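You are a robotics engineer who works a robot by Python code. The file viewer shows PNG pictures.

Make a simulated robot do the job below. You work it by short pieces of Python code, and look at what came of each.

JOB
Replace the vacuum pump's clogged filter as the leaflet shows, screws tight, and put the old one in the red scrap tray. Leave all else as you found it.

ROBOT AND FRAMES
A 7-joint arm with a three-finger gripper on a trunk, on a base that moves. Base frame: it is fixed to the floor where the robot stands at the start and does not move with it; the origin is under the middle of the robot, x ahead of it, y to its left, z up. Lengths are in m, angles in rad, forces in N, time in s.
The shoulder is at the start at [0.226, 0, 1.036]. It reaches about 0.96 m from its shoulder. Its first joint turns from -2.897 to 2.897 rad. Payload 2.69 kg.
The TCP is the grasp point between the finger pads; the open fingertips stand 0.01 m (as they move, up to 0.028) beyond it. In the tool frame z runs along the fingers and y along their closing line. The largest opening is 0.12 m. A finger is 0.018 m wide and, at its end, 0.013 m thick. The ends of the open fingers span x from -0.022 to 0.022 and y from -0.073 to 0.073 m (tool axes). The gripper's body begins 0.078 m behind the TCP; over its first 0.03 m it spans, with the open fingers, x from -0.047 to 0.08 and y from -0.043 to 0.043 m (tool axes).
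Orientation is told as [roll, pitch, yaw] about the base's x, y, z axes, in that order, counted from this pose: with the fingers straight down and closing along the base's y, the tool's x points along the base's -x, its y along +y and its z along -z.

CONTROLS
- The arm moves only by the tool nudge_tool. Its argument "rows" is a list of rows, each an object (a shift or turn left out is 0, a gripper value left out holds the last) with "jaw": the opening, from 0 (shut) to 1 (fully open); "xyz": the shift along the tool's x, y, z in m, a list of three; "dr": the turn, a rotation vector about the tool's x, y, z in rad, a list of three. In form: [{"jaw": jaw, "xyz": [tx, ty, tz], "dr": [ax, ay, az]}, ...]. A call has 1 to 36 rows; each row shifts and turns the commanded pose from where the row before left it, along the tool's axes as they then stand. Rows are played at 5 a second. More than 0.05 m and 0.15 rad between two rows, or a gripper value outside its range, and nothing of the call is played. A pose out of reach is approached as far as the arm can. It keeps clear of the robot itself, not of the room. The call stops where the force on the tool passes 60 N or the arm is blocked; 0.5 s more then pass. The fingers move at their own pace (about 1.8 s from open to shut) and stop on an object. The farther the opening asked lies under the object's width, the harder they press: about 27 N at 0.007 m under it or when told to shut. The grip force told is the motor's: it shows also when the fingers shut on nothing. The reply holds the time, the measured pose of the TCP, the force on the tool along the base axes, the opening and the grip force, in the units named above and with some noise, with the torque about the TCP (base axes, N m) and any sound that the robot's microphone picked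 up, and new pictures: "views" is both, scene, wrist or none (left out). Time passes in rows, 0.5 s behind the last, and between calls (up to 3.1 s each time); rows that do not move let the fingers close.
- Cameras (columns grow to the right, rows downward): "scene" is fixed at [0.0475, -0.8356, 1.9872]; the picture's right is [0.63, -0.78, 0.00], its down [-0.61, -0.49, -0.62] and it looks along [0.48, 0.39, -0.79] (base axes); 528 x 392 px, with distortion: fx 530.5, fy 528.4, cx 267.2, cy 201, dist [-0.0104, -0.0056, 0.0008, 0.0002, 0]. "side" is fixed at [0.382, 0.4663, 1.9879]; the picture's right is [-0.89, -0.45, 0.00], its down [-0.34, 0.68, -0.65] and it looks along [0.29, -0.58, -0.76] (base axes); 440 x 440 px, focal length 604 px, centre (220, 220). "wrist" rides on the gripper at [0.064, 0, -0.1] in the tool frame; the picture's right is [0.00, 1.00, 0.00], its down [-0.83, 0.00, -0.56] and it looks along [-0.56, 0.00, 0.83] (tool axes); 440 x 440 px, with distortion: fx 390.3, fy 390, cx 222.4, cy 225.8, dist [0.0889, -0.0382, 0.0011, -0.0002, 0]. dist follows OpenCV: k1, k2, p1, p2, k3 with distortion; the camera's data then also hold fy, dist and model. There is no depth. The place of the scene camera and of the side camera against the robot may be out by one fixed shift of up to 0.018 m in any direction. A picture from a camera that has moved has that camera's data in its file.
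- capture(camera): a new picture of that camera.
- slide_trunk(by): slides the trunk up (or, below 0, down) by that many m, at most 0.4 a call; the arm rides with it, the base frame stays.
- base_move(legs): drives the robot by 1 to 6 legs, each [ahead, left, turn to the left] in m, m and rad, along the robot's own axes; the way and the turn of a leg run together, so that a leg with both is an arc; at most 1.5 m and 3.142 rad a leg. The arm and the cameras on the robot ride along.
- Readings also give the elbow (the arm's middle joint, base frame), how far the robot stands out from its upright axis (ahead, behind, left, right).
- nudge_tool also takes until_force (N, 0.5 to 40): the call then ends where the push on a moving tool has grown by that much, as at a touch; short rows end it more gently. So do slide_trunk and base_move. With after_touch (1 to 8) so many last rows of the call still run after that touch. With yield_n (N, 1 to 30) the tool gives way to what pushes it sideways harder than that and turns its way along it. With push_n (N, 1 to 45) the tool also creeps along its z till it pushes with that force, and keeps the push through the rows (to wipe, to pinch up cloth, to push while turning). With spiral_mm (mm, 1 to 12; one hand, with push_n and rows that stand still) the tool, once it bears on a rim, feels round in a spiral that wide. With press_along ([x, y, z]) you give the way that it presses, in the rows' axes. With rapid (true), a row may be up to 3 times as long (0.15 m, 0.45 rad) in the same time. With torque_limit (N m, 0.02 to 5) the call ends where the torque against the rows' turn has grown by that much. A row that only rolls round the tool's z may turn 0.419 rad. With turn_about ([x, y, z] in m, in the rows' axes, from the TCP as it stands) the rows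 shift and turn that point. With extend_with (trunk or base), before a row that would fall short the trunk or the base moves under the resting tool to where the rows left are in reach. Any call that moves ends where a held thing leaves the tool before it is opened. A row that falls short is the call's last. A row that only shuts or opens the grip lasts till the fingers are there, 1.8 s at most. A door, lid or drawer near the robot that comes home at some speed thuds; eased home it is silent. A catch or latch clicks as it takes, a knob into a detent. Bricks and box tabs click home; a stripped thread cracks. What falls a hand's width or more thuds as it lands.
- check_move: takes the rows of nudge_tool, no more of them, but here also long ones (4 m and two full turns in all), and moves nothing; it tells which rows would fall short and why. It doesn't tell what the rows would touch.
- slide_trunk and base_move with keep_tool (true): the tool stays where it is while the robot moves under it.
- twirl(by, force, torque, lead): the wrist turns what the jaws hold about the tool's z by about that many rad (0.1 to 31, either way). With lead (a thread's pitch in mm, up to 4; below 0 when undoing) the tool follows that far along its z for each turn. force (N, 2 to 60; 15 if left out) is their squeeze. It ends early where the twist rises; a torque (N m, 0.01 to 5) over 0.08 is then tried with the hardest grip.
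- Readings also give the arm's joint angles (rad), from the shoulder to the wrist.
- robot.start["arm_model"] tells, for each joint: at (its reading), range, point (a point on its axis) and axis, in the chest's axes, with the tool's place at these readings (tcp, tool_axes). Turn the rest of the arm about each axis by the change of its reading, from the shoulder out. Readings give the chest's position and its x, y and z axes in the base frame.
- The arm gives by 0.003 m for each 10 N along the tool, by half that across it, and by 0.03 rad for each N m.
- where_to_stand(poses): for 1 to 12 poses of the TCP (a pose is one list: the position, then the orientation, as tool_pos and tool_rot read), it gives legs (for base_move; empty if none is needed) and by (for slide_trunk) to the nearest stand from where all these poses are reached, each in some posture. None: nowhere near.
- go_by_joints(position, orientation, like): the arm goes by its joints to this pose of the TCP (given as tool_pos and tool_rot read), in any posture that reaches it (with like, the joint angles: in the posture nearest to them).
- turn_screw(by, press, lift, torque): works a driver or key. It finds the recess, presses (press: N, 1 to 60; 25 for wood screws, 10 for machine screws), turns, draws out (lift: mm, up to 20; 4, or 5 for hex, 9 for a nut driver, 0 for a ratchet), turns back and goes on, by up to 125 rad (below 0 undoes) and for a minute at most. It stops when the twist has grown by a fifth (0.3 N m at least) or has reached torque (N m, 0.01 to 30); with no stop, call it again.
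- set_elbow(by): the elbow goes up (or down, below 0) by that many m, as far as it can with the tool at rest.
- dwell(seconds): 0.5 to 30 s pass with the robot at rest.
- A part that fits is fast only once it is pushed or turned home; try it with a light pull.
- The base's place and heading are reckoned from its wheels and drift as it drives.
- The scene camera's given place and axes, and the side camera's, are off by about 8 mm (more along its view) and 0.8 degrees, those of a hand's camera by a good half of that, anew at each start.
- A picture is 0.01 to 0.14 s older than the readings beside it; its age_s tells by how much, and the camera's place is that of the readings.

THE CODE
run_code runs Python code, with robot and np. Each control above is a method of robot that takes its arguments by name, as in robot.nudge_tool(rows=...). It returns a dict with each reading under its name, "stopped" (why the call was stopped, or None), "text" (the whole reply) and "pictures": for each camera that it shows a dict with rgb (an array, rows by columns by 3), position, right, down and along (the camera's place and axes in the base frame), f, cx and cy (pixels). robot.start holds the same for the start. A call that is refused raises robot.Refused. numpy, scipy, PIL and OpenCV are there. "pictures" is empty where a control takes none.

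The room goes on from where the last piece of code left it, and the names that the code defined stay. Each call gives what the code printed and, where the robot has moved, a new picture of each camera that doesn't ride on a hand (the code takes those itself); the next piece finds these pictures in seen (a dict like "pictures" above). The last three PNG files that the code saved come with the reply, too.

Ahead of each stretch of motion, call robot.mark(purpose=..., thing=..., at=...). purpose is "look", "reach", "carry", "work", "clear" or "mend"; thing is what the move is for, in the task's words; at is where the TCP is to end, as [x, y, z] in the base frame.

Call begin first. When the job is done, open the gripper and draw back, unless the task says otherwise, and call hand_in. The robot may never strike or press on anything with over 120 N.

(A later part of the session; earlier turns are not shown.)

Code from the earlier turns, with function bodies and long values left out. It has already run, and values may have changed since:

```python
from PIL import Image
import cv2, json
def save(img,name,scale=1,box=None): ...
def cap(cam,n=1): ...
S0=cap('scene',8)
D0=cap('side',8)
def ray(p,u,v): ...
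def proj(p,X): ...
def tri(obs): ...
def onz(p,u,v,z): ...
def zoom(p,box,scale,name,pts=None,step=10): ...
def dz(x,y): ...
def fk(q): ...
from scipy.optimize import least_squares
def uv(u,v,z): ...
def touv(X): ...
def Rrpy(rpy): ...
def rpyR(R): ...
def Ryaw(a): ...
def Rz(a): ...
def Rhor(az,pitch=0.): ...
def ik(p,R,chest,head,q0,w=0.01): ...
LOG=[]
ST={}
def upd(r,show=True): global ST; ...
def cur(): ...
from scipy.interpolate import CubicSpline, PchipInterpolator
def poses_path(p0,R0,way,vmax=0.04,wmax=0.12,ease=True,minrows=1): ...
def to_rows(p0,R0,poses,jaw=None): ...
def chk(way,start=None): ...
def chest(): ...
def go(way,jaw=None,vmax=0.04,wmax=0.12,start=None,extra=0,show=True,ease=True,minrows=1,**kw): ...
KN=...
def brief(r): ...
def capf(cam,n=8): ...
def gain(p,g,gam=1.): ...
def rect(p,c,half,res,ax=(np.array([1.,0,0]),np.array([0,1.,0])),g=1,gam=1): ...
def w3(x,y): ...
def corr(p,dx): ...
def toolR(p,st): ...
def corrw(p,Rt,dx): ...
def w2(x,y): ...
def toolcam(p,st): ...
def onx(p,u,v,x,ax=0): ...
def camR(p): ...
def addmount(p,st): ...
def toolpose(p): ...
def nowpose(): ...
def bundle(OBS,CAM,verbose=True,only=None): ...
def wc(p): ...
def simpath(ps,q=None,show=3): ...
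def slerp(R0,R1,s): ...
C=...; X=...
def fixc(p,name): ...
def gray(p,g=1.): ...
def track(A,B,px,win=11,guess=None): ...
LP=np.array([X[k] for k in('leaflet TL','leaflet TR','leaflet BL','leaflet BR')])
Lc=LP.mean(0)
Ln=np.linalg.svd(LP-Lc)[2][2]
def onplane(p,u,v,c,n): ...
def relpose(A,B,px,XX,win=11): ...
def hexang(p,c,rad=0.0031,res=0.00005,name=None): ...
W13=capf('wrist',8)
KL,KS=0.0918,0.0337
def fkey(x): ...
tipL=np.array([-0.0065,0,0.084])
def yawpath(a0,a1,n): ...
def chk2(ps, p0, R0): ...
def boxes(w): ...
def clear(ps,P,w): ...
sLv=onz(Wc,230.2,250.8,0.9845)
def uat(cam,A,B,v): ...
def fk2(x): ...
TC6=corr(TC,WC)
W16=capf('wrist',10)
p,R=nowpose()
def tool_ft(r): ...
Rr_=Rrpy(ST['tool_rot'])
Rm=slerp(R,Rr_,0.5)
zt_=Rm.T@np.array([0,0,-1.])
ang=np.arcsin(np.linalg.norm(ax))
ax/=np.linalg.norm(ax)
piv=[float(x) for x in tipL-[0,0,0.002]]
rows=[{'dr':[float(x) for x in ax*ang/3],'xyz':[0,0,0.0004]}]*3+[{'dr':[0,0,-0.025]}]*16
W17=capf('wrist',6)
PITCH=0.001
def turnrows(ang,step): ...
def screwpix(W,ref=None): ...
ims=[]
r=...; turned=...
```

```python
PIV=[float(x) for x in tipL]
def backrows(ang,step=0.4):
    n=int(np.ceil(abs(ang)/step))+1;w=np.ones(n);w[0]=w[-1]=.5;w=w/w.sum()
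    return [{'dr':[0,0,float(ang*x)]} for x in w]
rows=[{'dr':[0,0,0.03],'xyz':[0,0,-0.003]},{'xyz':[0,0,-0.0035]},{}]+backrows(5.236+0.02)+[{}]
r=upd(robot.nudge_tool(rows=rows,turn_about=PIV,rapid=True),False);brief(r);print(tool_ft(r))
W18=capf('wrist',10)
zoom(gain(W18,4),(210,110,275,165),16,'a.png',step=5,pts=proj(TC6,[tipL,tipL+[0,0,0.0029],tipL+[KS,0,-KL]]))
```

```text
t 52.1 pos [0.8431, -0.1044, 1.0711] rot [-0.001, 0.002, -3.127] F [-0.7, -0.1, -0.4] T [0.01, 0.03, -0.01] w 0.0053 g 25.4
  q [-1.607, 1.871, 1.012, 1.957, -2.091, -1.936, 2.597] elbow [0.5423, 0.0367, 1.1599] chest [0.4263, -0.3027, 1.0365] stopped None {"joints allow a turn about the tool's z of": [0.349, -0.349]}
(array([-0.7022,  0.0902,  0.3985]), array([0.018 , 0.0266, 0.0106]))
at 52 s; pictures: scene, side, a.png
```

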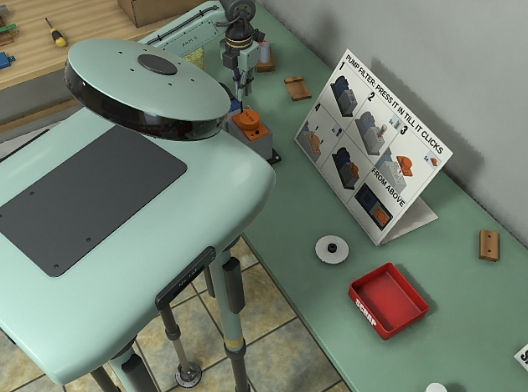

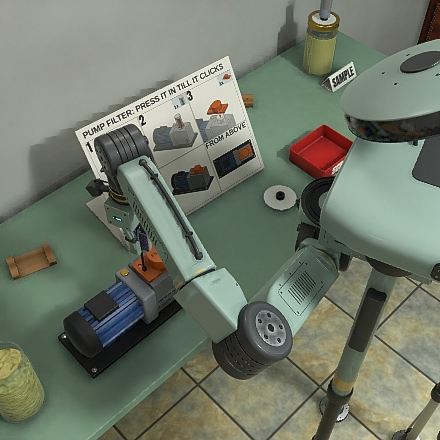

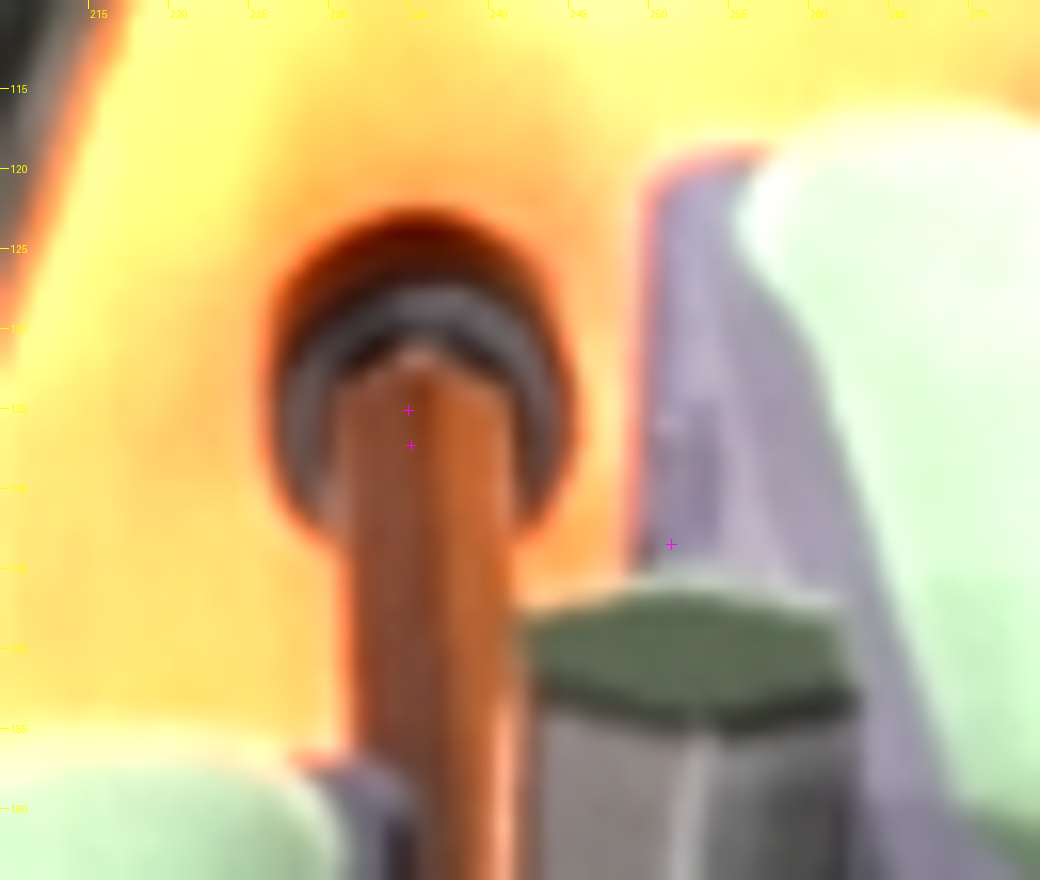

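```python
STRK=5.236
def crop(W,g=4,sc=7,box=(212,110,268,160)): return np.array(zoom(gain(W,g),box,sc,None,step=10))
def montage(ims,name,cols=4):
    ims=list(ims)
    while len(ims)%cols: ims.append(np.zeros_like(ims[0]))
    Image.fromarray(np.vstack([np.hstack(ims[i:i+cols]) for i in range(0,len(ims),cols)])).save(name)
def stroke_in(sign,depth=0.0062,ang=STRK,shift=(0,0),step=0.36,**kw):
    n=int(np.ceil(ang/step))+1;w=np.ones(n);w[0]=w[-1]=.5;w=w/w.sum()
    rows=[{'xyz':[shift[0],shift[1],depth*0.3]},{'xyz':[0,0,depth*0.4]},{'xyz':[0,0,depth*0.3]},{}]
    rows+=[{'dr':[0,0,float(sign*(ang+0.05)*x)],'xyz':[0,0,float(sign*PITCH*ang*x/2/np.pi)]} for x in w]+[{},{}]
    r=upd(robot.nudge_tool(rows=rows,turn_about=PIV,rapid=True,**kw),False)
    F,T=tool_ft(r);print('in  t',r['clock'],'z',r['tool_pos'][2],'yaw',r['tool_rot'][2],'F',np.round(F,1),'T',np.round(T,2),'w',r['gripper_width'],r['stopped'],{k:v for k,v in r.items() if k not in KN and 'joints' not in k and 'mean' not in k})
    return r,F,T
def stroke_back(sign,lift=0.0062,ang=STRK):
    rows=[{'dr':[0,0,-sign*0.05],'xyz':[0,0,-lift*.45]},{'xyz':[0,0,-lift*.55]},{}]+backrows(-sign*ang)+[{}]
    r=upd(robot.nudge_tool(rows=rows,turn_about=PIV,rapid=True),False)
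    F,T=tool_ft(r);print('out t',r['clock'],'z',r['tool_pos'][2],'yaw',r['tool_rot'][2],'F',np.round(F,1),'q',r['joint angles'],r['stopped'],{k:v for k,v in r.items() if k not in KN and 'joints' not in k and 'mean' not in k})
    return r,F,T
HIST=[]
ims=[]
for k in range(2):
    r,F,T=stroke_in(-1);W=capf('wrist',6);HIST.append(('in',W));ims.append(crop(W))
    if r['stopped'] or np.linalg.norm(F[:2])>4 or F[2]<-8: break
    turned+=STRK
    r,F,T=stroke_back(-1);W=capf('wrist',6);HIST.append(('out',W));ims.append(crop(W))
    if r['stopped']: break
montage(ims,'a.png');print(turned/2/np.pi)
```

```text
in  t 56.6 z 1.066 yaw 2.164 F [-0.6  0.4 -3.5] T [-0.01  0.01  0.02] w 0.0053 None {}
out t 60.6 z 1.0719 yaw -3.131 F [0.6 0.1 0.8] q [-1.597, 1.869, 1.007, 1.948, -2.089, -1.946, 2.597] None {}
in  t 65.1 z 1.0661 yaw 2.154 F [ 0.5  0.8 -0.2] T [-0.01 -0.02  0.01] w 0.0053 None {}
out t 69.3 z 1.0728 yaw -3.131 F [ 0.6 -0.4 -0. ] q [-1.613, 1.89, 1.018, 1.944, -2.103, -1.93, 2.611] None {}
2.3968734429639436
at 69 s; pictures: scene, side, a.png
```

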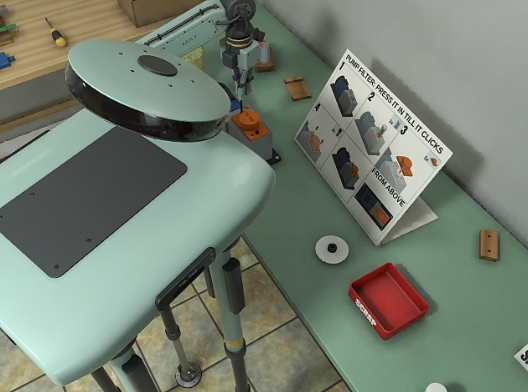

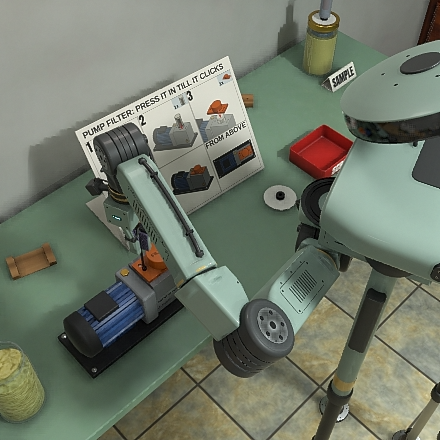

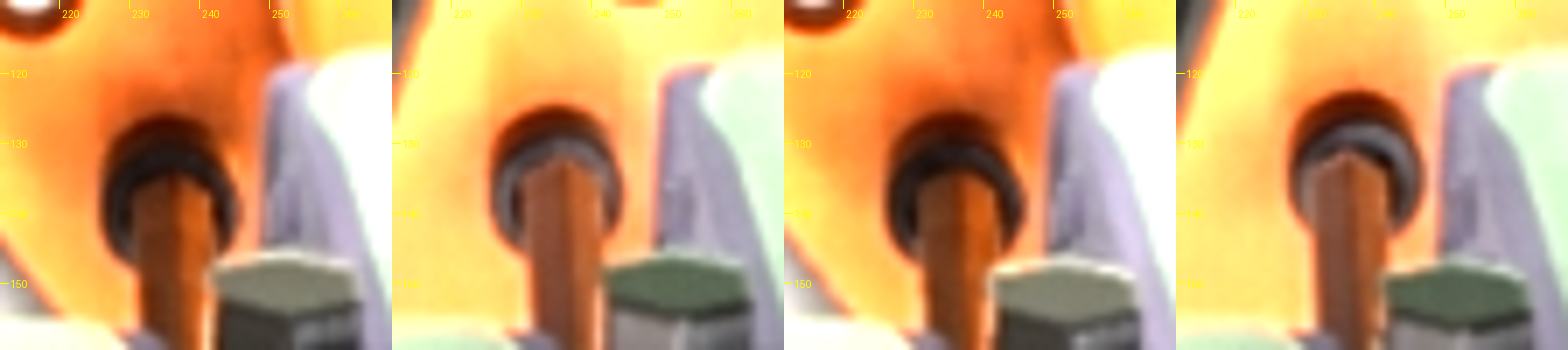

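```python
from scipy.ndimage import map_coordinates
def edgepts(W,c,angs,r0,r1,inner_dark=True):
    im=W['f32'][...,0];rr=np.arange(r0,r1,0.1);out=[]
    for a in angs:
        d=np.array([np.sin(a),-np.cos(a)]);P=np.array(c)+rr[:,None]*d
        pr=np.log(map_coordinates(im,[P[:,1],P[:,0]],order=3,prefilter=False).clip(0)+25)
        g=np.gradient(pr);i=np.argmax(g);out.append(P[i])
    return np.array(out)
def circ(cam,c,rad,n=90): 
    a=np.linspace(0,2*np.pi,n,endpoint=False);return proj(cam,np.array(c)+rad*np.stack([np.cos(a),np.sin(a),0*a],1))
def headfit(W,z,c0=(235.5,135)):
    """head top centre in the tool frame, for a given depth z; returns xyz and pixel"""
    c=np.array(c0,float)
    for it in range(3):
        E=edgepts(W,c-[0,1.5],np.radians(np.r_[np.arange(-115,-20,6),np.arange(25,110,6)]),6,14)
        def f(x):
            H=cv2.convexHull(np.vstack([circ(TC6,[x[0],x[1],z+0.0006],0.005),circ(TC6,[x[0],x[1],z+0.0056],0.005)]).astype(np.float32))
            return np.array([cv2.pointPolygonTest(H,(float(u),float(v)),True) for u,v in E])+x[2]
        x0=onx(TC6,*c,z,2)
        s=least_squares(lambda x:f([x[0]*1e-3,x[1]*1e-3,x[2]]),[x0[0]*1e3,x0[1]*1e3,0.1],diff_step=None,jac=lambda x:np.stack([(f(np.r_[(x[:2]+d[:2])*1e-3,x[2]+d[2]])-f(np.r_[(x[:2]-d[:2])*1e-3,x[2]-d[2]]))/0.1 for d in np.eye(3)*0.05],1),loss='soft_l1',f_scale=0.3)
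        P=np.array([s.x[0]*1e-3,s.x[1]*1e-3,z]);c=proj(TC6,P)[0]
    return P,c,np.median(np.abs(s.fun))
def holefit(W,c0,r0=4,r1=11):
    c=np.array(c0,float)
    for it in range(3):
        E=edgepts(W,c,np.radians(np.arange(0,360,10)),r0+1.5,r1)
        c=np.array(cv2.fitEllipse(E.astype(np.float32))[0])
    return c
def rise(W,pin0=(215,107),zh=0.0804):
    P,c,e=headfit(W,zh,(235.5,138));ph=holefit(W,pin0)
    # pin hole is 0.0157 from the screw: find the depth of the plate that gives this
    zs=np.arange(0.084,0.102,0.0002);d=[np.linalg.norm(onx(TC6,*ph,z,2)[:2]-P[:2]) for z in zs]
    return np.round(c,1),np.round(ph,1),np.round(ph-c,2)
for n,W_ in HIST:
    if n=='in': print(n,rise(W_))
    else: print(n,headfit(W_,0.0866))
print(headfit(W18,0.0869))
```

```text
in (array([235.4, 139.9]), array([215.6, 107.4]), array([-19.81, -32.44]))
out (array([-0.0079,  0.    ,  0.0866]), array([235.0137, 138.0946]), np.float64(0.17780874458530538))
in (array([235.7, 139.4]), array([215.6, 106.4]), array([-20.09, -32.95]))
out (array([-0.0068,  0.0011,  0.0866]), array([237.2217, 136.0704]), np.float64(0.153636032054977))
(array([-0.0072,  0.0004,  0.0869]), array([235.8463, 136.4597]), np.float64(0.139961060060516))
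at 69 s; pictures: none, as the robot has not moved
```

```python
ex=(LP[1]-LP[0]);ex/=np.linalg.norm(ex);ey=np.cross(Ln,ex);ey*=np.sign(ey[2])
c=onplane(wc(W13),237,180,Lc,Ln)
a=rect(wc(W13),c,0.025,0.00008,(ex,ey),1.3)
ci=onplane(C['D'],70+595/7,50+893/7,Lc,Ln)
Dq=fixc(D0,'D');Sq=fixc(S0,'S')
b=rect(Dq,ci,0.025,0.00008,(ex,ey),1.1);c2=rect(Sq,ci,0.025,0.00008,(ex,ey),1.1)
Image.fromarray(np.hstack([a,b,c2])).save('a.png')
```

```text
at 69 s; pictures: a.png
```

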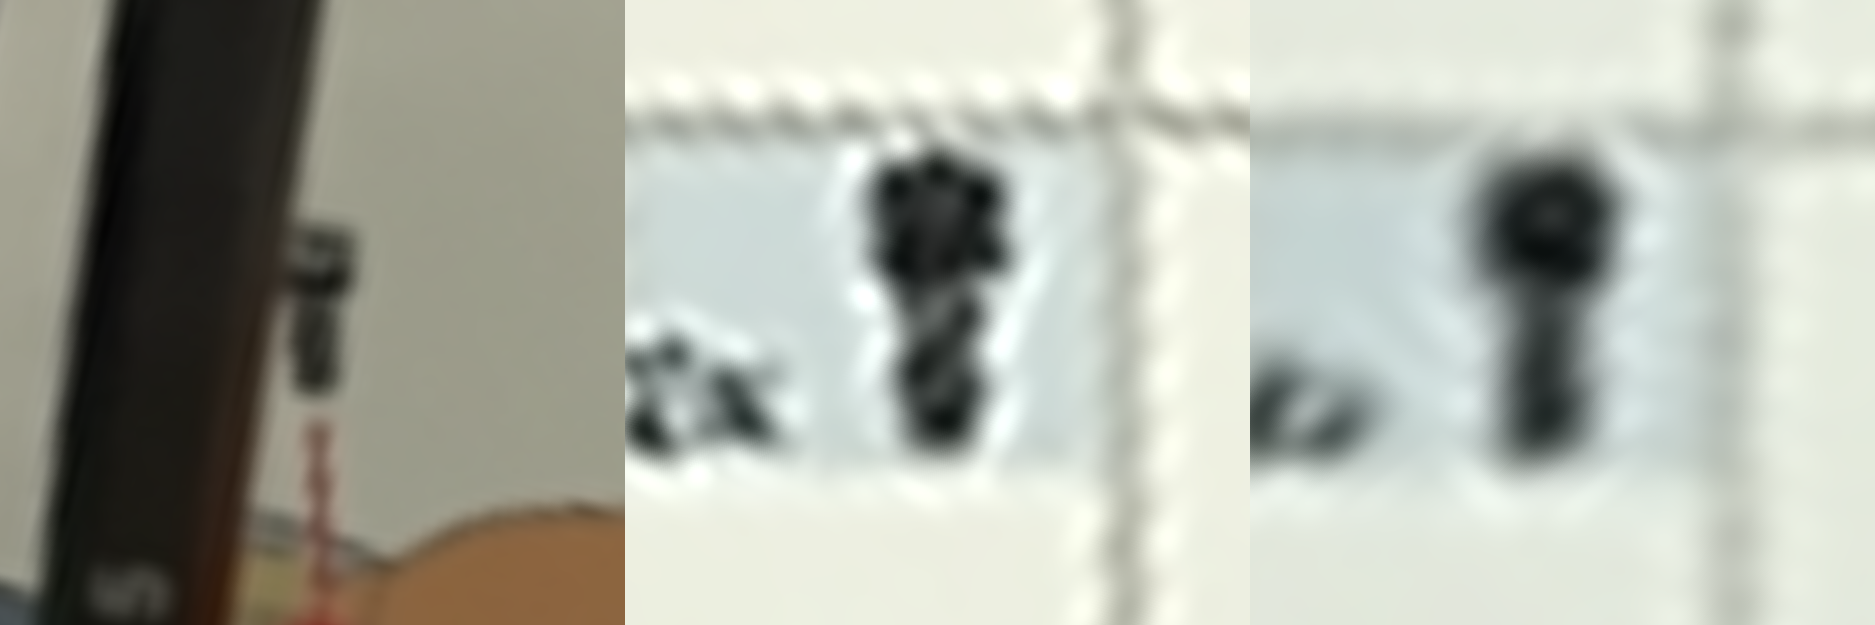

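```python
REFOUT=np.array([-0.0068,0.0002])
def aim(W,z=0.0866):
    P,c,e=headfit(W,z);d=P[:2]-REFOUT
    return (d*0.8 if np.linalg.norm(d)>0.0005 and e<0.5 else np.zeros(2)),d,e
def stroke_in(sign,depth=0.0062,ang=STRK,shift=(0,0),step=0.38,**kw):
    n=int(np.ceil(ang/step))+1;w=np.ones(n);w[0]=w[-1]=.5;w=w/w.sum()
    rows=[{'xyz':[float(shift[0]),float(shift[1]),depth*0.3]},{'xyz':[0,0,depth*0.4]},{'xyz':[0,0,depth*0.3]},{'xyz':[-float(shift[0]),-float(shift[1]),0]}]
    rows+=[{'dr':[0,0,float(sign*(ang+0.05)*x)],'xyz':[0,0,float(sign*PITCH*ang*x/2/np.pi)]} for x in w]+[{},{}]
    r=upd(robot.nudge_tool(rows=rows,turn_about=PIV,rapid=True,**kw),False)
    F,T=tool_ft(r);print('in  t',r['clock'],'z',r['tool_pos'][2],'yaw',r['tool_rot'][2],'F',np.round(F,1),'T',np.round(T,2),'w',r['gripper_width'],r['stopped'],{k:v for k,v in r.items() if k not in KN and 'joints' not in k and 'mean' not in k})
    return r,F,T
ims=[];last=rise(HIST[-2][1])[2]
for k in range(5):
    sh_,d,e=aim(HIST[-1][1]);print('  off',np.round(d*1000,2),round(e,2))
    if np.linalg.norm(d)>0.002: break
    r,F,T=stroke_in(-1,shift=sh_);W=capf('wrist',6);HIST.append(('in',W));ims.append(crop(W,sc=5))
    if r['stopped'] or np.linalg.norm(F[:2])>4 or F[2]<-8: break
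    turned+=STRK
    rs=rise(W);print('  rise',rs,np.round(rs[2]-last,2),'turns',round(turned/2/np.pi,2))
    if rs[2][1]-last[1]>-0.2: break
    last=rs[2]
    r,F,T=stroke_back(-1);W=capf('wrist',6);HIST.append(('out',W));ims.append(crop(W,sc=5))
    if r['stopped']: break
montage(ims,'a.png',5);print(turned/2/np.pi)
```

```text
off [-0.04  0.88] 0.15
in  t 73.7 z 1.0677 yaw 2.153 F [-0.5  0.2  0.3] T [0.06 0.02 0.  ] w 0.0053 None {}
  rise (array([235.4, 143.2]), array([215.2, 107.6]), array([-20.14, -35.62])) [-0.05 -2.67] turns 3.23
out t 77.8 z 1.0741 yaw -3.13 F [ 0.1  0.  -0.2] q [-1.621, 1.908, 1.028, 1.946, -2.112, -1.913, 2.62] None {}
  off [-0.42  0.34] 0.26
in  t 82.4 z 1.069 yaw 2.156 F [ 0.  -0.1 -0.3] T [ 0.01  0.01 -0.01] w 0.0053 None {}
  rise (array([235.5, 141.7]), array([216. , 105.4]), array([-19.45, -36.29])) [ 0.69 -0.67] turns 4.06
out t 86.5 z 1.0771 yaw -3.131 F [ 0.6  0.1 -0. ] q [-1.62, 1.904, 1.023, 1.943, -2.112, -1.918, 2.62] None {}
  off [0.03 0.14] 0.31
in  t 90.9 z 1.0696 yaw 2.153 F [-0.1  0.1  0.6] T [0.01 0.   0.03] w 0.0053 None {}
  rise (array([234.3, 139.1]), array([214.9, 104.7]), array([-19.4 , -34.33])) [0.05 1.96] turns 4.9
4.896879289051436
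at 91 s; pictures: scene, side, a.png
```

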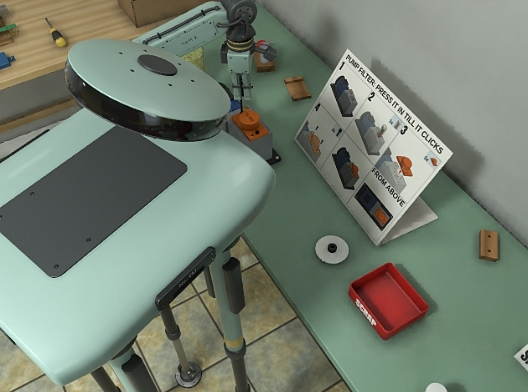

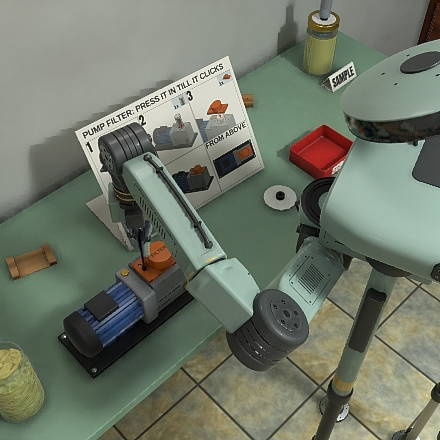

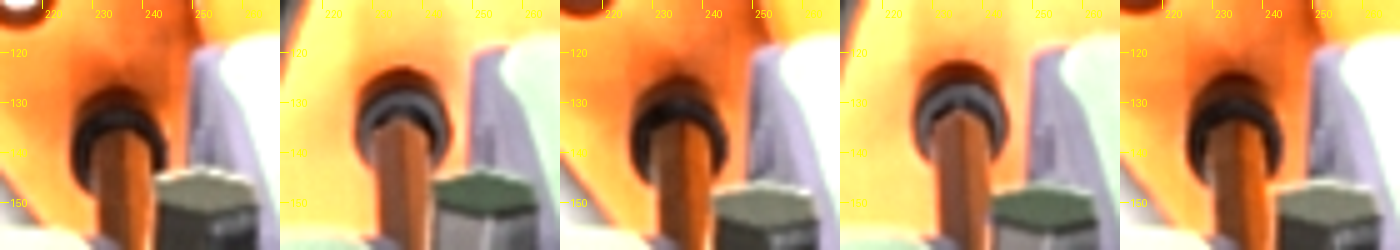

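```python
ins=[w for n,w in HIST if n=='in'];outs=[w for n,w in HIST if n=='out']
montage([np.array(zoom(gain(w,6,0.8),(205,97,255,155),8,None,step=5)) for w in ins]+[np.array(zoom(gain(w,5,0.8),(210,102,260,160),8,None,step=5)) for w in outs[-3:]],'a.png',4)
D4=capf('side',12)
Image.fromarray(np.hstack([np.array(zoom(gain(D4,1.5),(125,245,165,285),16,None,step=5)),np.array(zoom(D0,(125,245,165,285),16,None,step=5))])).save('b.png')
```

```text
at 91 s; pictures: a.png, b.png
```

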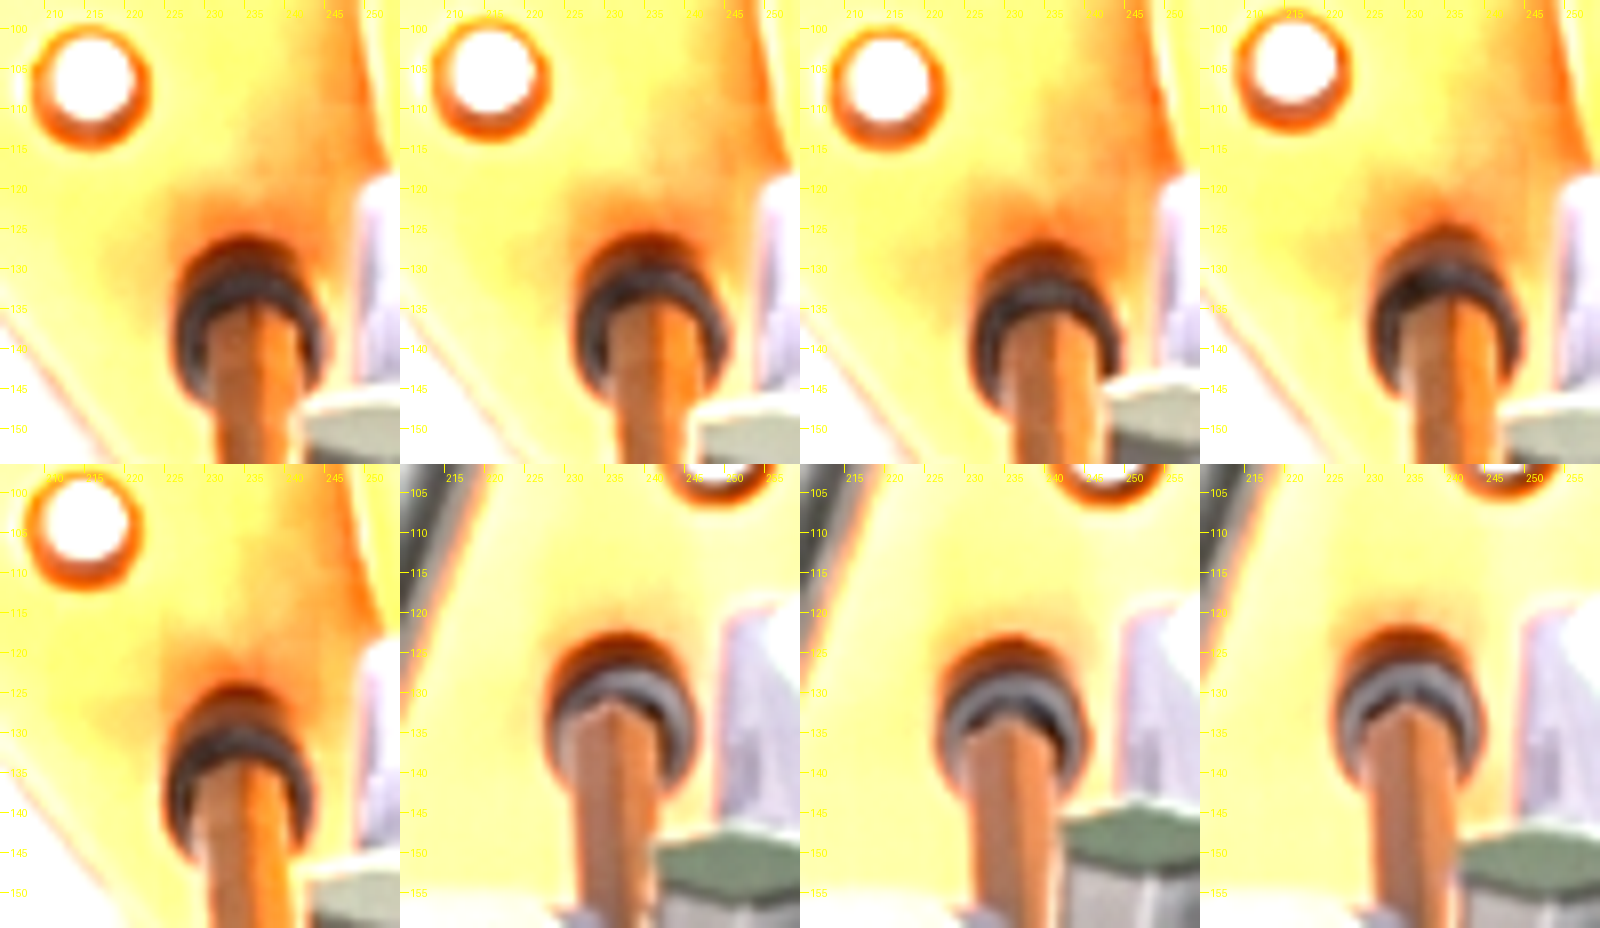

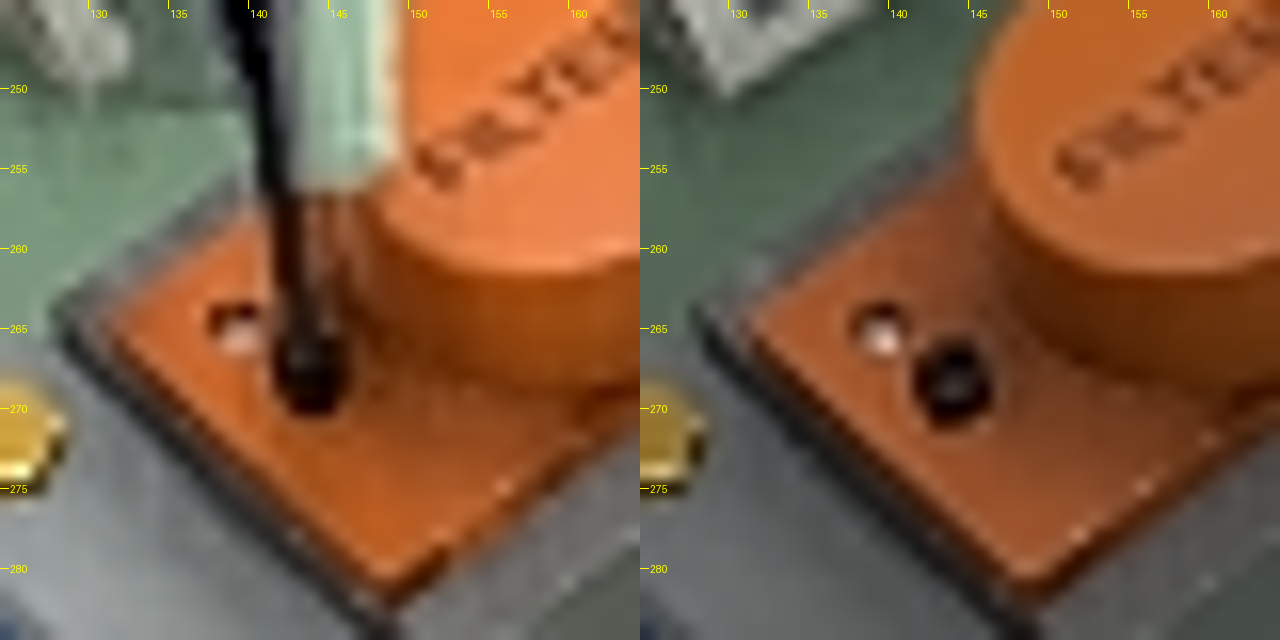

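```python
def ringfit(W,z,c0,dbg=False):
    f32=W['f32'];q=cv2.GaussianBlur((f32[...,0]-f32[...,2]*1.0)/(f32[...,0]+f32[...,2]+12),(0,0),0.5)
    c=np.array(c0,float);rr=np.arange(5.5,12,0.1)
    for it in range(4):
        E=[]
        for a in np.radians(np.arange(-120,106,6)):
            P=c+rr[:,None]*np.array([np.sin(a),-np.cos(a)]);pr=map_coordinates(q,[P[:,1],P[:,0]],order=3,prefilter=False)
            E.append(P[np.argmax(np.gradient(pr))])
        E=np.array(E);L=np.array([onx(TC6,*e,z,2)[:2] for e in E])*1e3
        s=least_squares(lambda x:np.r_[np.linalg.norm(L-x[:2],axis=1)-x[2],(x[2]-4.55)*5],np.r_[L.mean(0),4.5],loss='soft_l1',f_scale=0.1)
        P=np.r_[s.x[:2]*1e-3,z];c=proj(TC6,P)[0]
    return P,c,np.median(np.abs(s.fun)),s.x[2]
for w in ins:
    P,c,e,rad=ringfit(w,0.0804,(235.5,138.5));ph=holefit(w,(215,106));print('in',np.round(c,1),round(e,2),round(rad,2),np.round(ph-c,2))
for w in [W18]+outs:
    P,c,e,rad=ringfit(w,0.0866,(235.5,135));print('out',P,np.round(c,1),round(e,2),round(rad,2))
```

```text
in [236.  139.4] 0.13 4.33 [-20.33 -32.  ]
in [236.1 138.8] 0.11 4.3 [-20.46 -32.33]
in [235.8 140.5] 0.15 4.35 [-20.6  -32.91]
in [235.5 138.2] 0.18 4.24 [-19.51 -32.79]
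in [234.8 138.3] 0.12 4.24 [-19.88 -33.56]
out [-0.0066  0.0004  0.0866] [235.9 135.6] 0.09 4.3
out [-0.0075  0.0001  0.0866] [235.1 137.3] 0.09 4.31
out [-0.0064  0.0011  0.0866] [237.3 135.2] 0.08 4.24
out [-0.0068  0.0005  0.0866] [236.1 136. ] 0.05 4.26
out [-0.0061  0.0003  0.0866] [235.7 134.6] 0.08 4.26
at 91 s; pictures: none, as the robot has not moved
```

```python
REFOUT=np.array([-0.0064,0.0003]);C0OUT=(235.5,135.3)
def aim(W,z=0.0866):
    P,c,e,rad=ringfit(W,z,C0OUT);d=P[:2]-REFOUT
    return (d*0.8 if np.linalg.norm(d)>0.0005 and e<0.3 else np.zeros(2)),d,e
def big(w): return np.array(zoom(gain(w,5,0.8),(205,97,258,157),7,None,step=5))
ims=[]
for k in range(3):
    r,F,T=stroke_back(-1);W=capf('wrist',8);HIST.append(('out',W));ims.append(big(W))
    if r['stopped']: break
    sh_,d,e=aim(W);print('  off',np.round(d*1000,2),round(e,2))
    if np.linalg.norm(d)>0.0016: break
    r,F,T=stroke_in(-1,shift=sh_);W=capf('wrist',8);HIST.append(('in',W));ims.append(big(W))
    if r['stopped'] or np.linalg.norm(F[:2])>4 or F[2]<-8: break
    turned+=STRK
    P,c,e,rad=ringfit(W,0.0804,(235.5,138.5));ph=holefit(W,(215,103));print('  ring',np.round(c,1),round(e,2),np.round(ph-c,2),'turns',round(turned/2/np.pi,2))
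montage(ims,'a.png',4)
```

```text
out t 95.2 z 1.0766 yaw -3.132 F [-0.   0.7  0.3] q [-1.625, 1.911, 1.025, 1.943, -2.117, -1.913, 2.623] None {}
  off [ 0.32 -0.11] 0.06
in  t 99.4 z 1.0722 yaw 2.155 F [-0.1 -0.2  0.3] T [-0.   -0.05  0.02] w 0.0053 None {}
  ring [235.5 136.5] 0.45 [-19.16 -30.85] turns 5.73
out t 103.5 z 1.0779 yaw -3.135 F [0.3 0.3 1.1] q [-1.616, 1.913, 1.018, 1.934, -2.117, -1.922, 2.621] None {}
  off [ 0.76 -0.96] 0.05
in  t 107.8 z 1.072 yaw 2.157 F [ 0.2 -0.4  0.2] T [-0.03 -0.03 -0.03] w 0.0053 None {}
  ring [235.6 136.4] 0.1 [-19.49 -33.67] turns 6.56
out t 111.8 z 1.0784 yaw -3.136 F [-0.5  0.3  0.9] q [-1.607, 1.899, 1.011, 1.936, -2.108, -1.936, 2.615] None {}
  off [ 0.75 -1.12] 0.05
in  t 116.1 z 1.0726 yaw 2.151 F [0.2 0.3 0.2] T [ 0.05 -0.01  0.03] w 0.0053 None {}
  ring [235.5 135.2] 0.1 [-19.44 -33.17] turns 7.4
at 116 s; pictures: scene, side, a.png
```

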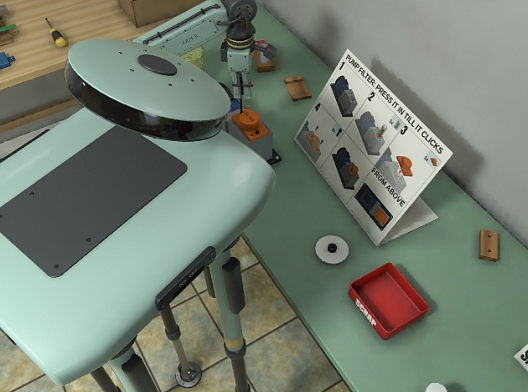

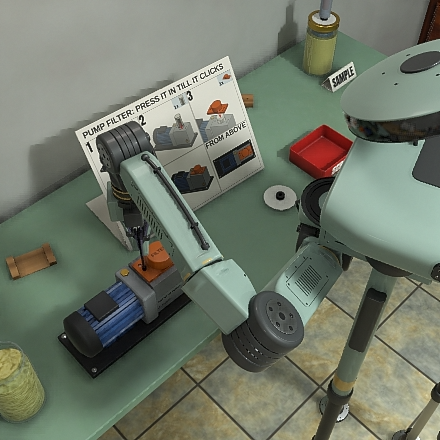

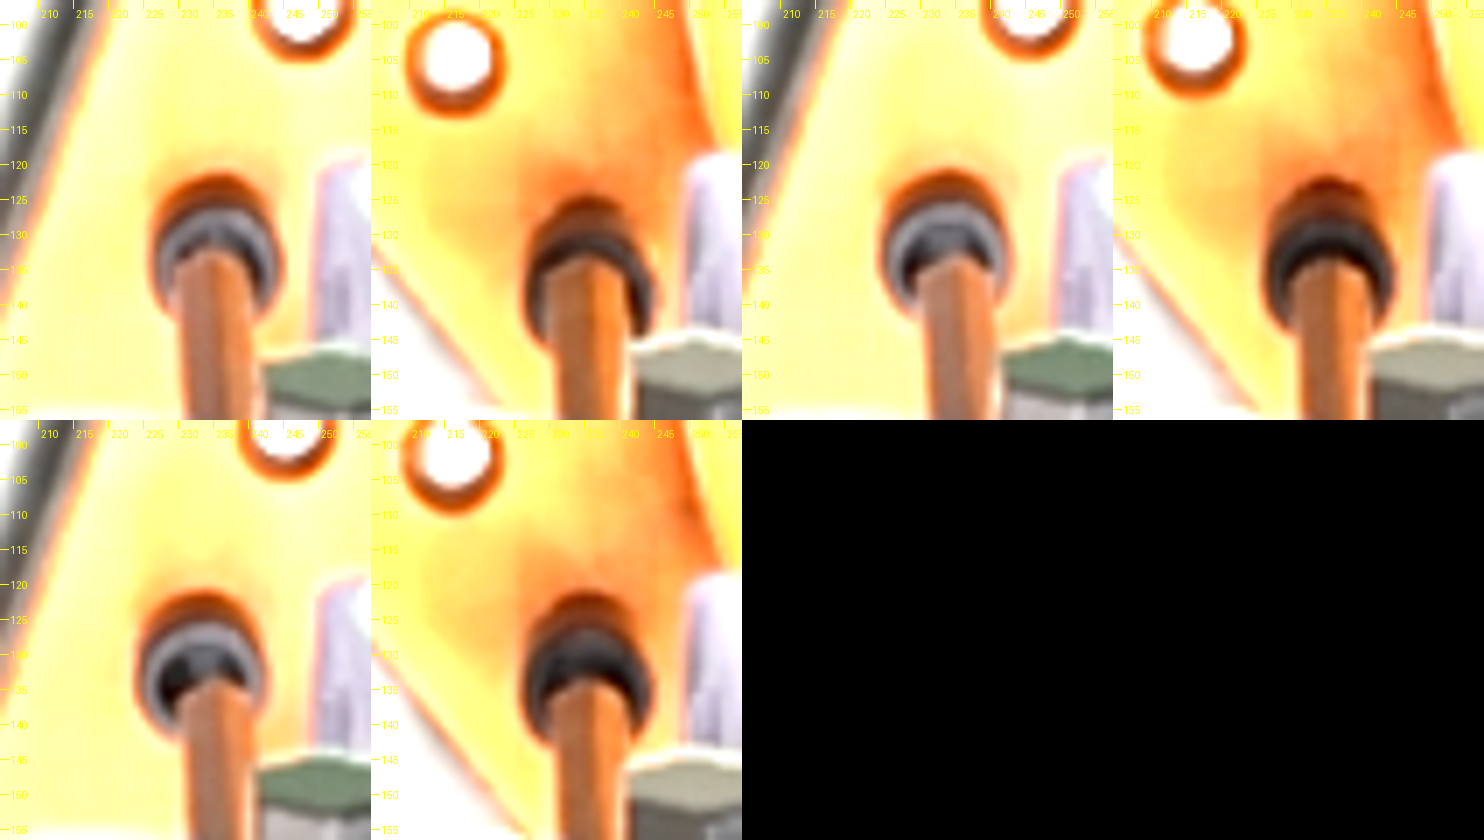

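```python
cen=[np.array(l['tool_pos'])+Rrpy(l['tool_rot'])@tipL for l in LOG[-22:]]
cL=np.mean(cen,0);print(cL,np.std(cen,0))
cL[2]=0.9841
cR=cL+(X['screw R']-X['screw L'])*[1,1,0]
p,R=nowpose();p=(p+np.array(ST['tool_pos']))/2;y0=ST['tool_rot'][2];yR=np.radians(-201)
t0=p+R@tipL
def tippath(t0,y0,tips,y1,n,tipv,ys=(0.1,0.95)):
    T=np.array([t0]+list(tips));d=np.r_[0,np.cumsum(np.linalg.norm(np.diff(T,axis=0),axis=1))]
    f=PchipInterpolator(d/d[-1],T);out=[]
    for i in range(1,n+1):
        s=i/n;s2=s*s*(3-2*s)*0.6+0.4*s
        a=np.clip((s-ys[0])/(ys[1]-ys[0]),0,1);a=a*a*(3-2*a)*0.4+0.6*a
        Rr=Ryaw(y0+(y1-y0)*a);out.append((f(s2)-Rr@tipv,Rr))
    return out
ps=tippath(t0,y0,[np.r_[cL[:2],1.012],np.r_[(cL[:2]+cR[:2])/2,1.0155],np.r_[cR[:2],1.012],cR+[0,0,0.004]],yR,22,tipL)
tp=np.array([a+b@tipL for a,b in ps]);dcc=(cL+cR)/2
print(np.round(np.maximum(np.linalg.norm(tp[:,:2]-dcc[:2],axis=1)-0.0265-0.003,tp[:,2]-1.007)*1000))
rows=to_rows(p,R,ps);print(max(np.linalg.norm(r_['dr']) for r_ in rows));t=robot.check_move(rows=rows)['text'];print(t)
if t.startswith('every'):
    robot.mark(purpose='carry',thing='hex key to the right cover screw',at=[float(x) for x in ps[-1][0]])
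    r=upd(robot.nudge_tool(rows=rows+[{}],rapid=True),False);brief(r)
    W=capf('wrist',10);HIST.append(('out',W));W19=W
    zoom(gain(W,4),(200,100,275,165),14,'a.png',step=5)
    print(ringfit(W,0.088,C0OUT))
```

```text
[ 0.8395 -0.102   0.9858] [0.0107 0.0079 0.0053]
[10. 11. 11. 11. 11. 10.  7.  8.  8.  8.  8.  8.  8.  7.  7. 10. 11. 11. 11. 11. 11. 11.]
0.36297328404015416
every row is in reach
t 121.2 pos [0.8167, -0.1823, 1.0723] rot [-0.002, 0.004, 2.778] F [0.8, 0.0, -0.2] T [-0.02, 0.0, 0.03] w 0.0053 g 25.4
  q [-1.527, 1.861, 0.911, 2.115, -2.194, -1.93, 2.702] elbow [0.5673, 0.0338, 1.1582] chest [0.4255, -0.3019, 1.0366] stopped None {"joints allow a turn about the tool's z of": [0.349, -0.349]}
(array([-0.0079,  0.0004,  0.088 ]), array([235.6806, 137.0715]), np.float64(0.26220191167855766), np.float64(4.316979210090389))
at 121 s; pictures: scene, side, a.png
```

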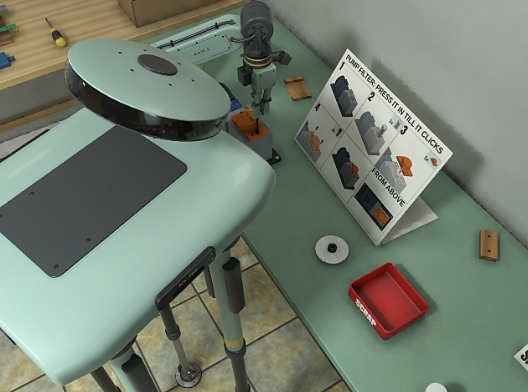

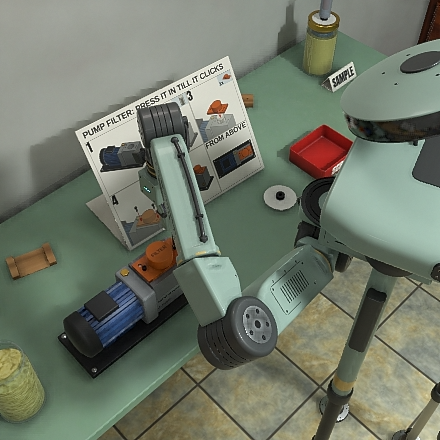

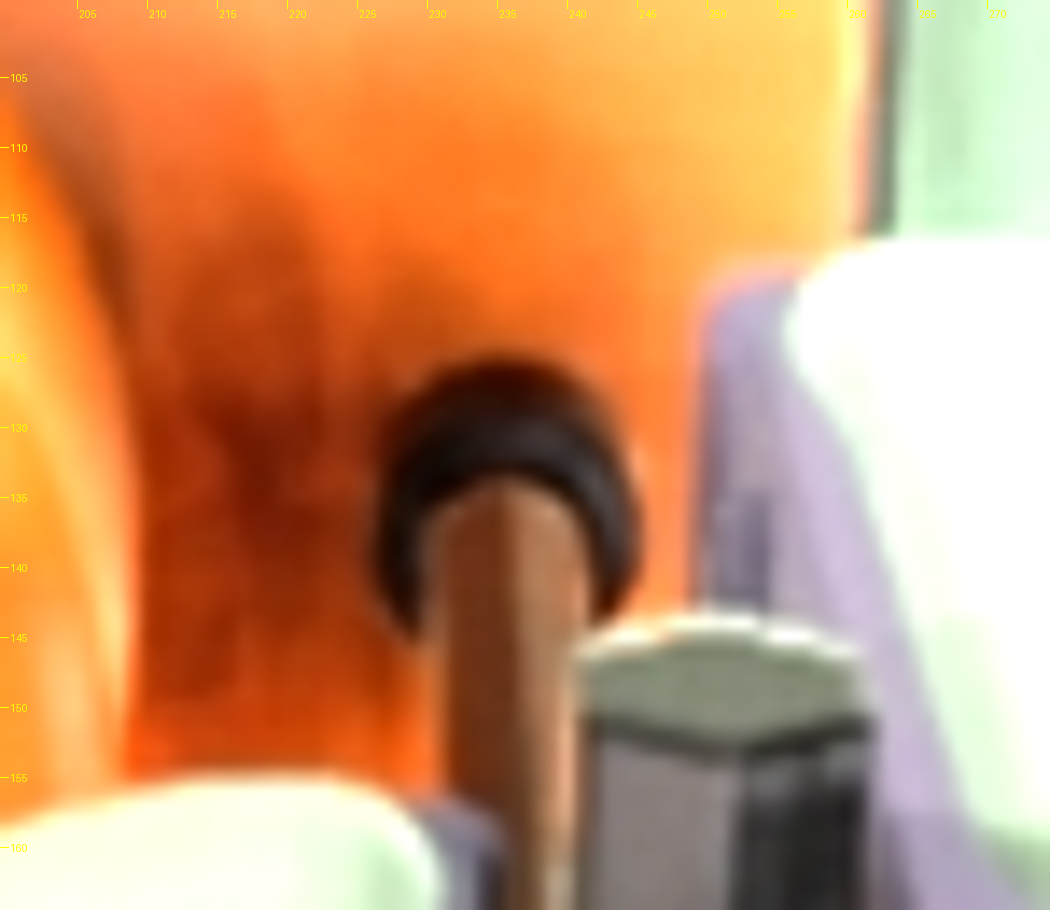

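```python
robot.mark(purpose='work',thing='right cover screw (undo)',at=[0.815,-0.182,1.064])
tipL=np.array([-0.0068,0,0.084]);PIV=[float(x) for x in tipL]
z0=ST['tool_pos'][2]
rows=[{'xyz':[-0.001,0,0.001]}]+[{'xyz':[0,0,0.001]}]*10
r=upd(robot.nudge_tool(rows=rows,until_force=5.0),False);brief(r);print(tool_ft(r),z0-r['tool_pos'][2])
W=capf('wrist',8)
zoom(gain(W,4),(200,100,275,165),10,'a.png',step=5);print(ringfit(W,0.0804,(235.5,140)))
```

```text
t 124.1 pos [0.8166, -0.182, 1.0642] rot [-0.002, 0.004, 2.781] F [0.2, 0.2, 0.3] T [-0.05, -0.02, -0.02] w 0.0053 g 25.3
  q [-1.529, 1.845, 0.918, 2.135, -2.183, -1.925, 2.695] elbow [0.5693, 0.0363, 1.1572] chest [0.4254, -0.3019, 1.0366] stopped stopped in row 11: the force on the tool changed by as much as was asked; the commanded pose now lies on the row's line, as far along as the tool got {"joints allow a turn about the tool's z of": [0.349, -0.524], 'stopped in row 11': "the force on the tool changed by as much as was asked; the commanded pose now lies on the row's line, as far along as the tool got"}
(array([ 0.1178, -0.2583, -0.299 ]), array([-0.0615,  0.0285,  0.018 ])) 0.008099999999999996
(array([-0.0062,  0.0002,  0.0804]), array([235.9246, 139.5958]), np.float64(0.18760199016523949), np.float64(4.258959498712781))
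at 124 s; pictures: scene, side, a.png
```

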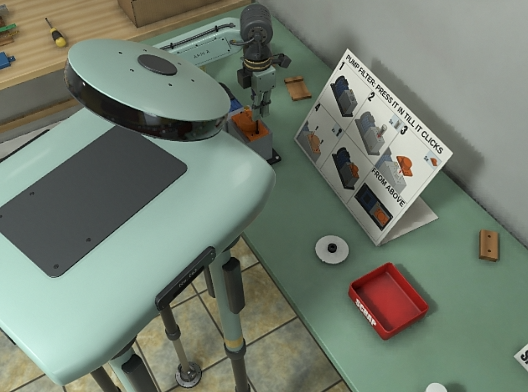

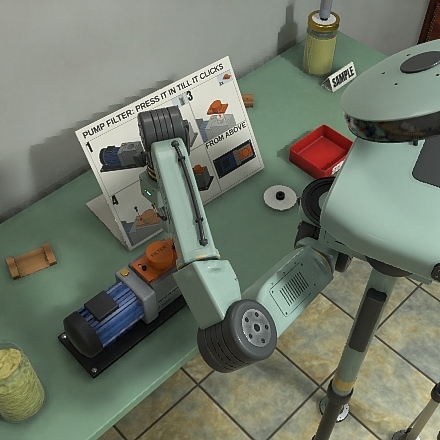

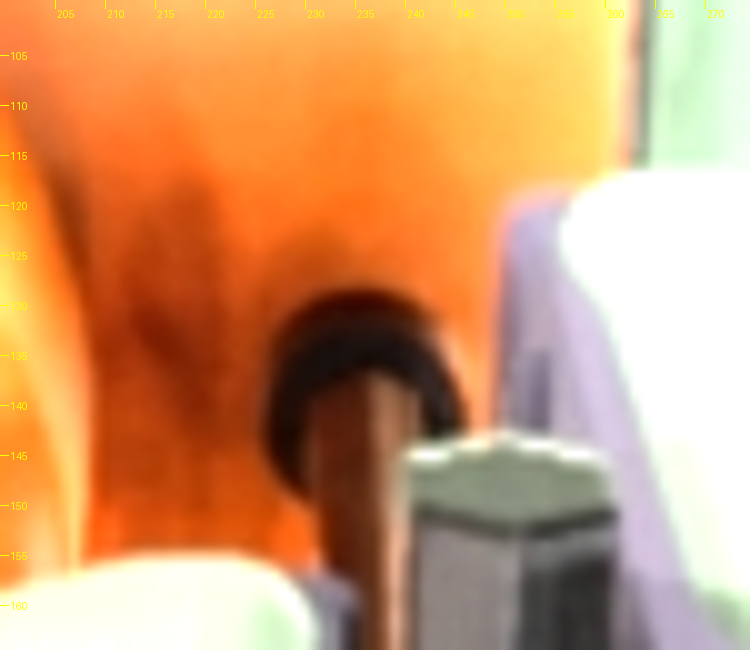

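```python
yaw0=ST['tool_rot'][2]
for k in range(4):
    done=ST['tool_rot'][2]-yaw0
    done=(done+np.pi)%(2*np.pi)-np.pi
    n=int(max(1,round((0.4-done)/0.02)))
    r=upd(robot.nudge_tool(rows=[{'dr':[0,0,-0.02]}]*n,turn_about=PIV,torque_limit=0.14),False)
    print(r['clock'],r['tool_rot'],tool_ft(r),r['gripper_width'],r['stopped'],{k:v for k,v in r.items() if k not in KN and 'joints' not in k})
    if not r['stopped']: break
```

```text
128.8 [-0.004, 0.0, -3.103] (array([-0.6034,  0.088 ,  2.7997]), array([ 0.0097, -0.0283,  0.0008])) 0.0053 None {}
at 129 s; pictures: scene, side
```

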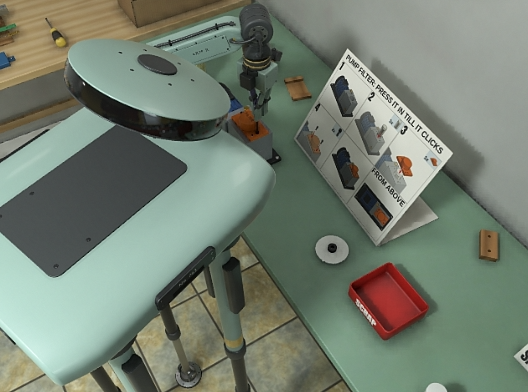

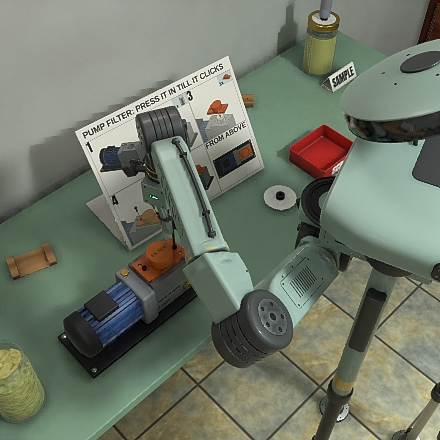

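```python
def stroke_in(sign,depth=0.0062,ang=STRK,shift=(0,0),step=0.38,dz=None,**kw):
    n=int(np.ceil(ang/step))+1;w=np.ones(n);w[0]=w[-1]=.5;w=w/w.sum()
    if dz is None: dz=sign*PITCH*ang/2/np.pi
    rows=[{'xyz':[float(shift[0]),float(shift[1]),depth*0.3]},{'xyz':[0,0,depth*0.4]},{'xyz':[0,0,depth*0.3]},{'xyz':[-float(shift[0]),-float(shift[1]),0]}] if depth>0 else []
    rows+=[{'dr':[0,0,float(sign*(ang+0.05)*x)],'xyz':[0,0,float(dz*x)]} for x in w]+[{},{}]
    r=upd(robot.nudge_tool(rows=rows,turn_about=PIV,rapid=True,**kw),False)
    F,T=tool_ft(r);print('in  t',r['clock'],'z',r['tool_pos'][2],'yaw',r['tool_rot'][2],'F',np.round(F,1),'T',np.round(T,2),'w',r['gripper_width'],r['stopped'],{k:v for k,v in r.items() if k not in KN and 'joints' not in k and 'mean' not in k})
    return r,F,T
REFOUT=np.array([-0.0070,0.0002])
ims=[];HR=[]
r,F,T=stroke_in(-1,depth=0,ang=STRK-0.4,dz=-0.0003);turned=STRK
W=capf('wrist',8);HR.append(('in',W));ims.append(big(W))
for k in range(2):
    if r['stopped'] or np.linalg.norm(F[:2])>4 or F[2]<-8: break
    r,F,T=stroke_back(-1);W=capf('wrist',8);HR.append(('out',W));ims.append(big(W))
    if r['stopped']: break
    sh_,d,e=aim(W);print('  off',np.round(d*1000,2),round(e,2))
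    if np.linalg.norm(d)>0.0016: break
    r,F,T=stroke_in(-1,shift=sh_);W=capf('wrist',8);HR.append(('in',W));ims.append(big(W))
    turned+=STRK
montage(ims,'a.png',5);print(turned/2/np.pi)
```

```text
in  t 132.7 z 1.0655 yaw 1.779 F [-0.4  1.  -0.3] T [ 0.06 -0.05  0.05] w 0.0053 None {}
out t 136.7 z 1.0705 yaw 2.779 F [-0.8  0.1 -0.3] q [-1.52, 1.843, 0.906, 2.122, -2.189, -1.943, 2.69] None {}
  off [-0.15 -0.31] 0.18
in  t 141.1 z 1.0665 yaw 1.782 F [ 0.6  1.1 -0.1] T [-0.08 -0.02 -0.  ] w 0.0053 None {}
out t 145.2 z 1.071 yaw 2.776 F [ 0.  -0.2  0.2] q [-1.55, 1.881, 0.922, 2.122, -2.206, -1.908, 2.719] None {}
  off [ 0.66 -0.23] 0.12
in  t 149.5 z 1.0666 yaw 1.783 F [-1.1  1.2 -2.7] T [0.04 0.   0.01] w 0.0053 None {}
2.500005846087492
at 150 s; pictures: scene, side, a.png
```

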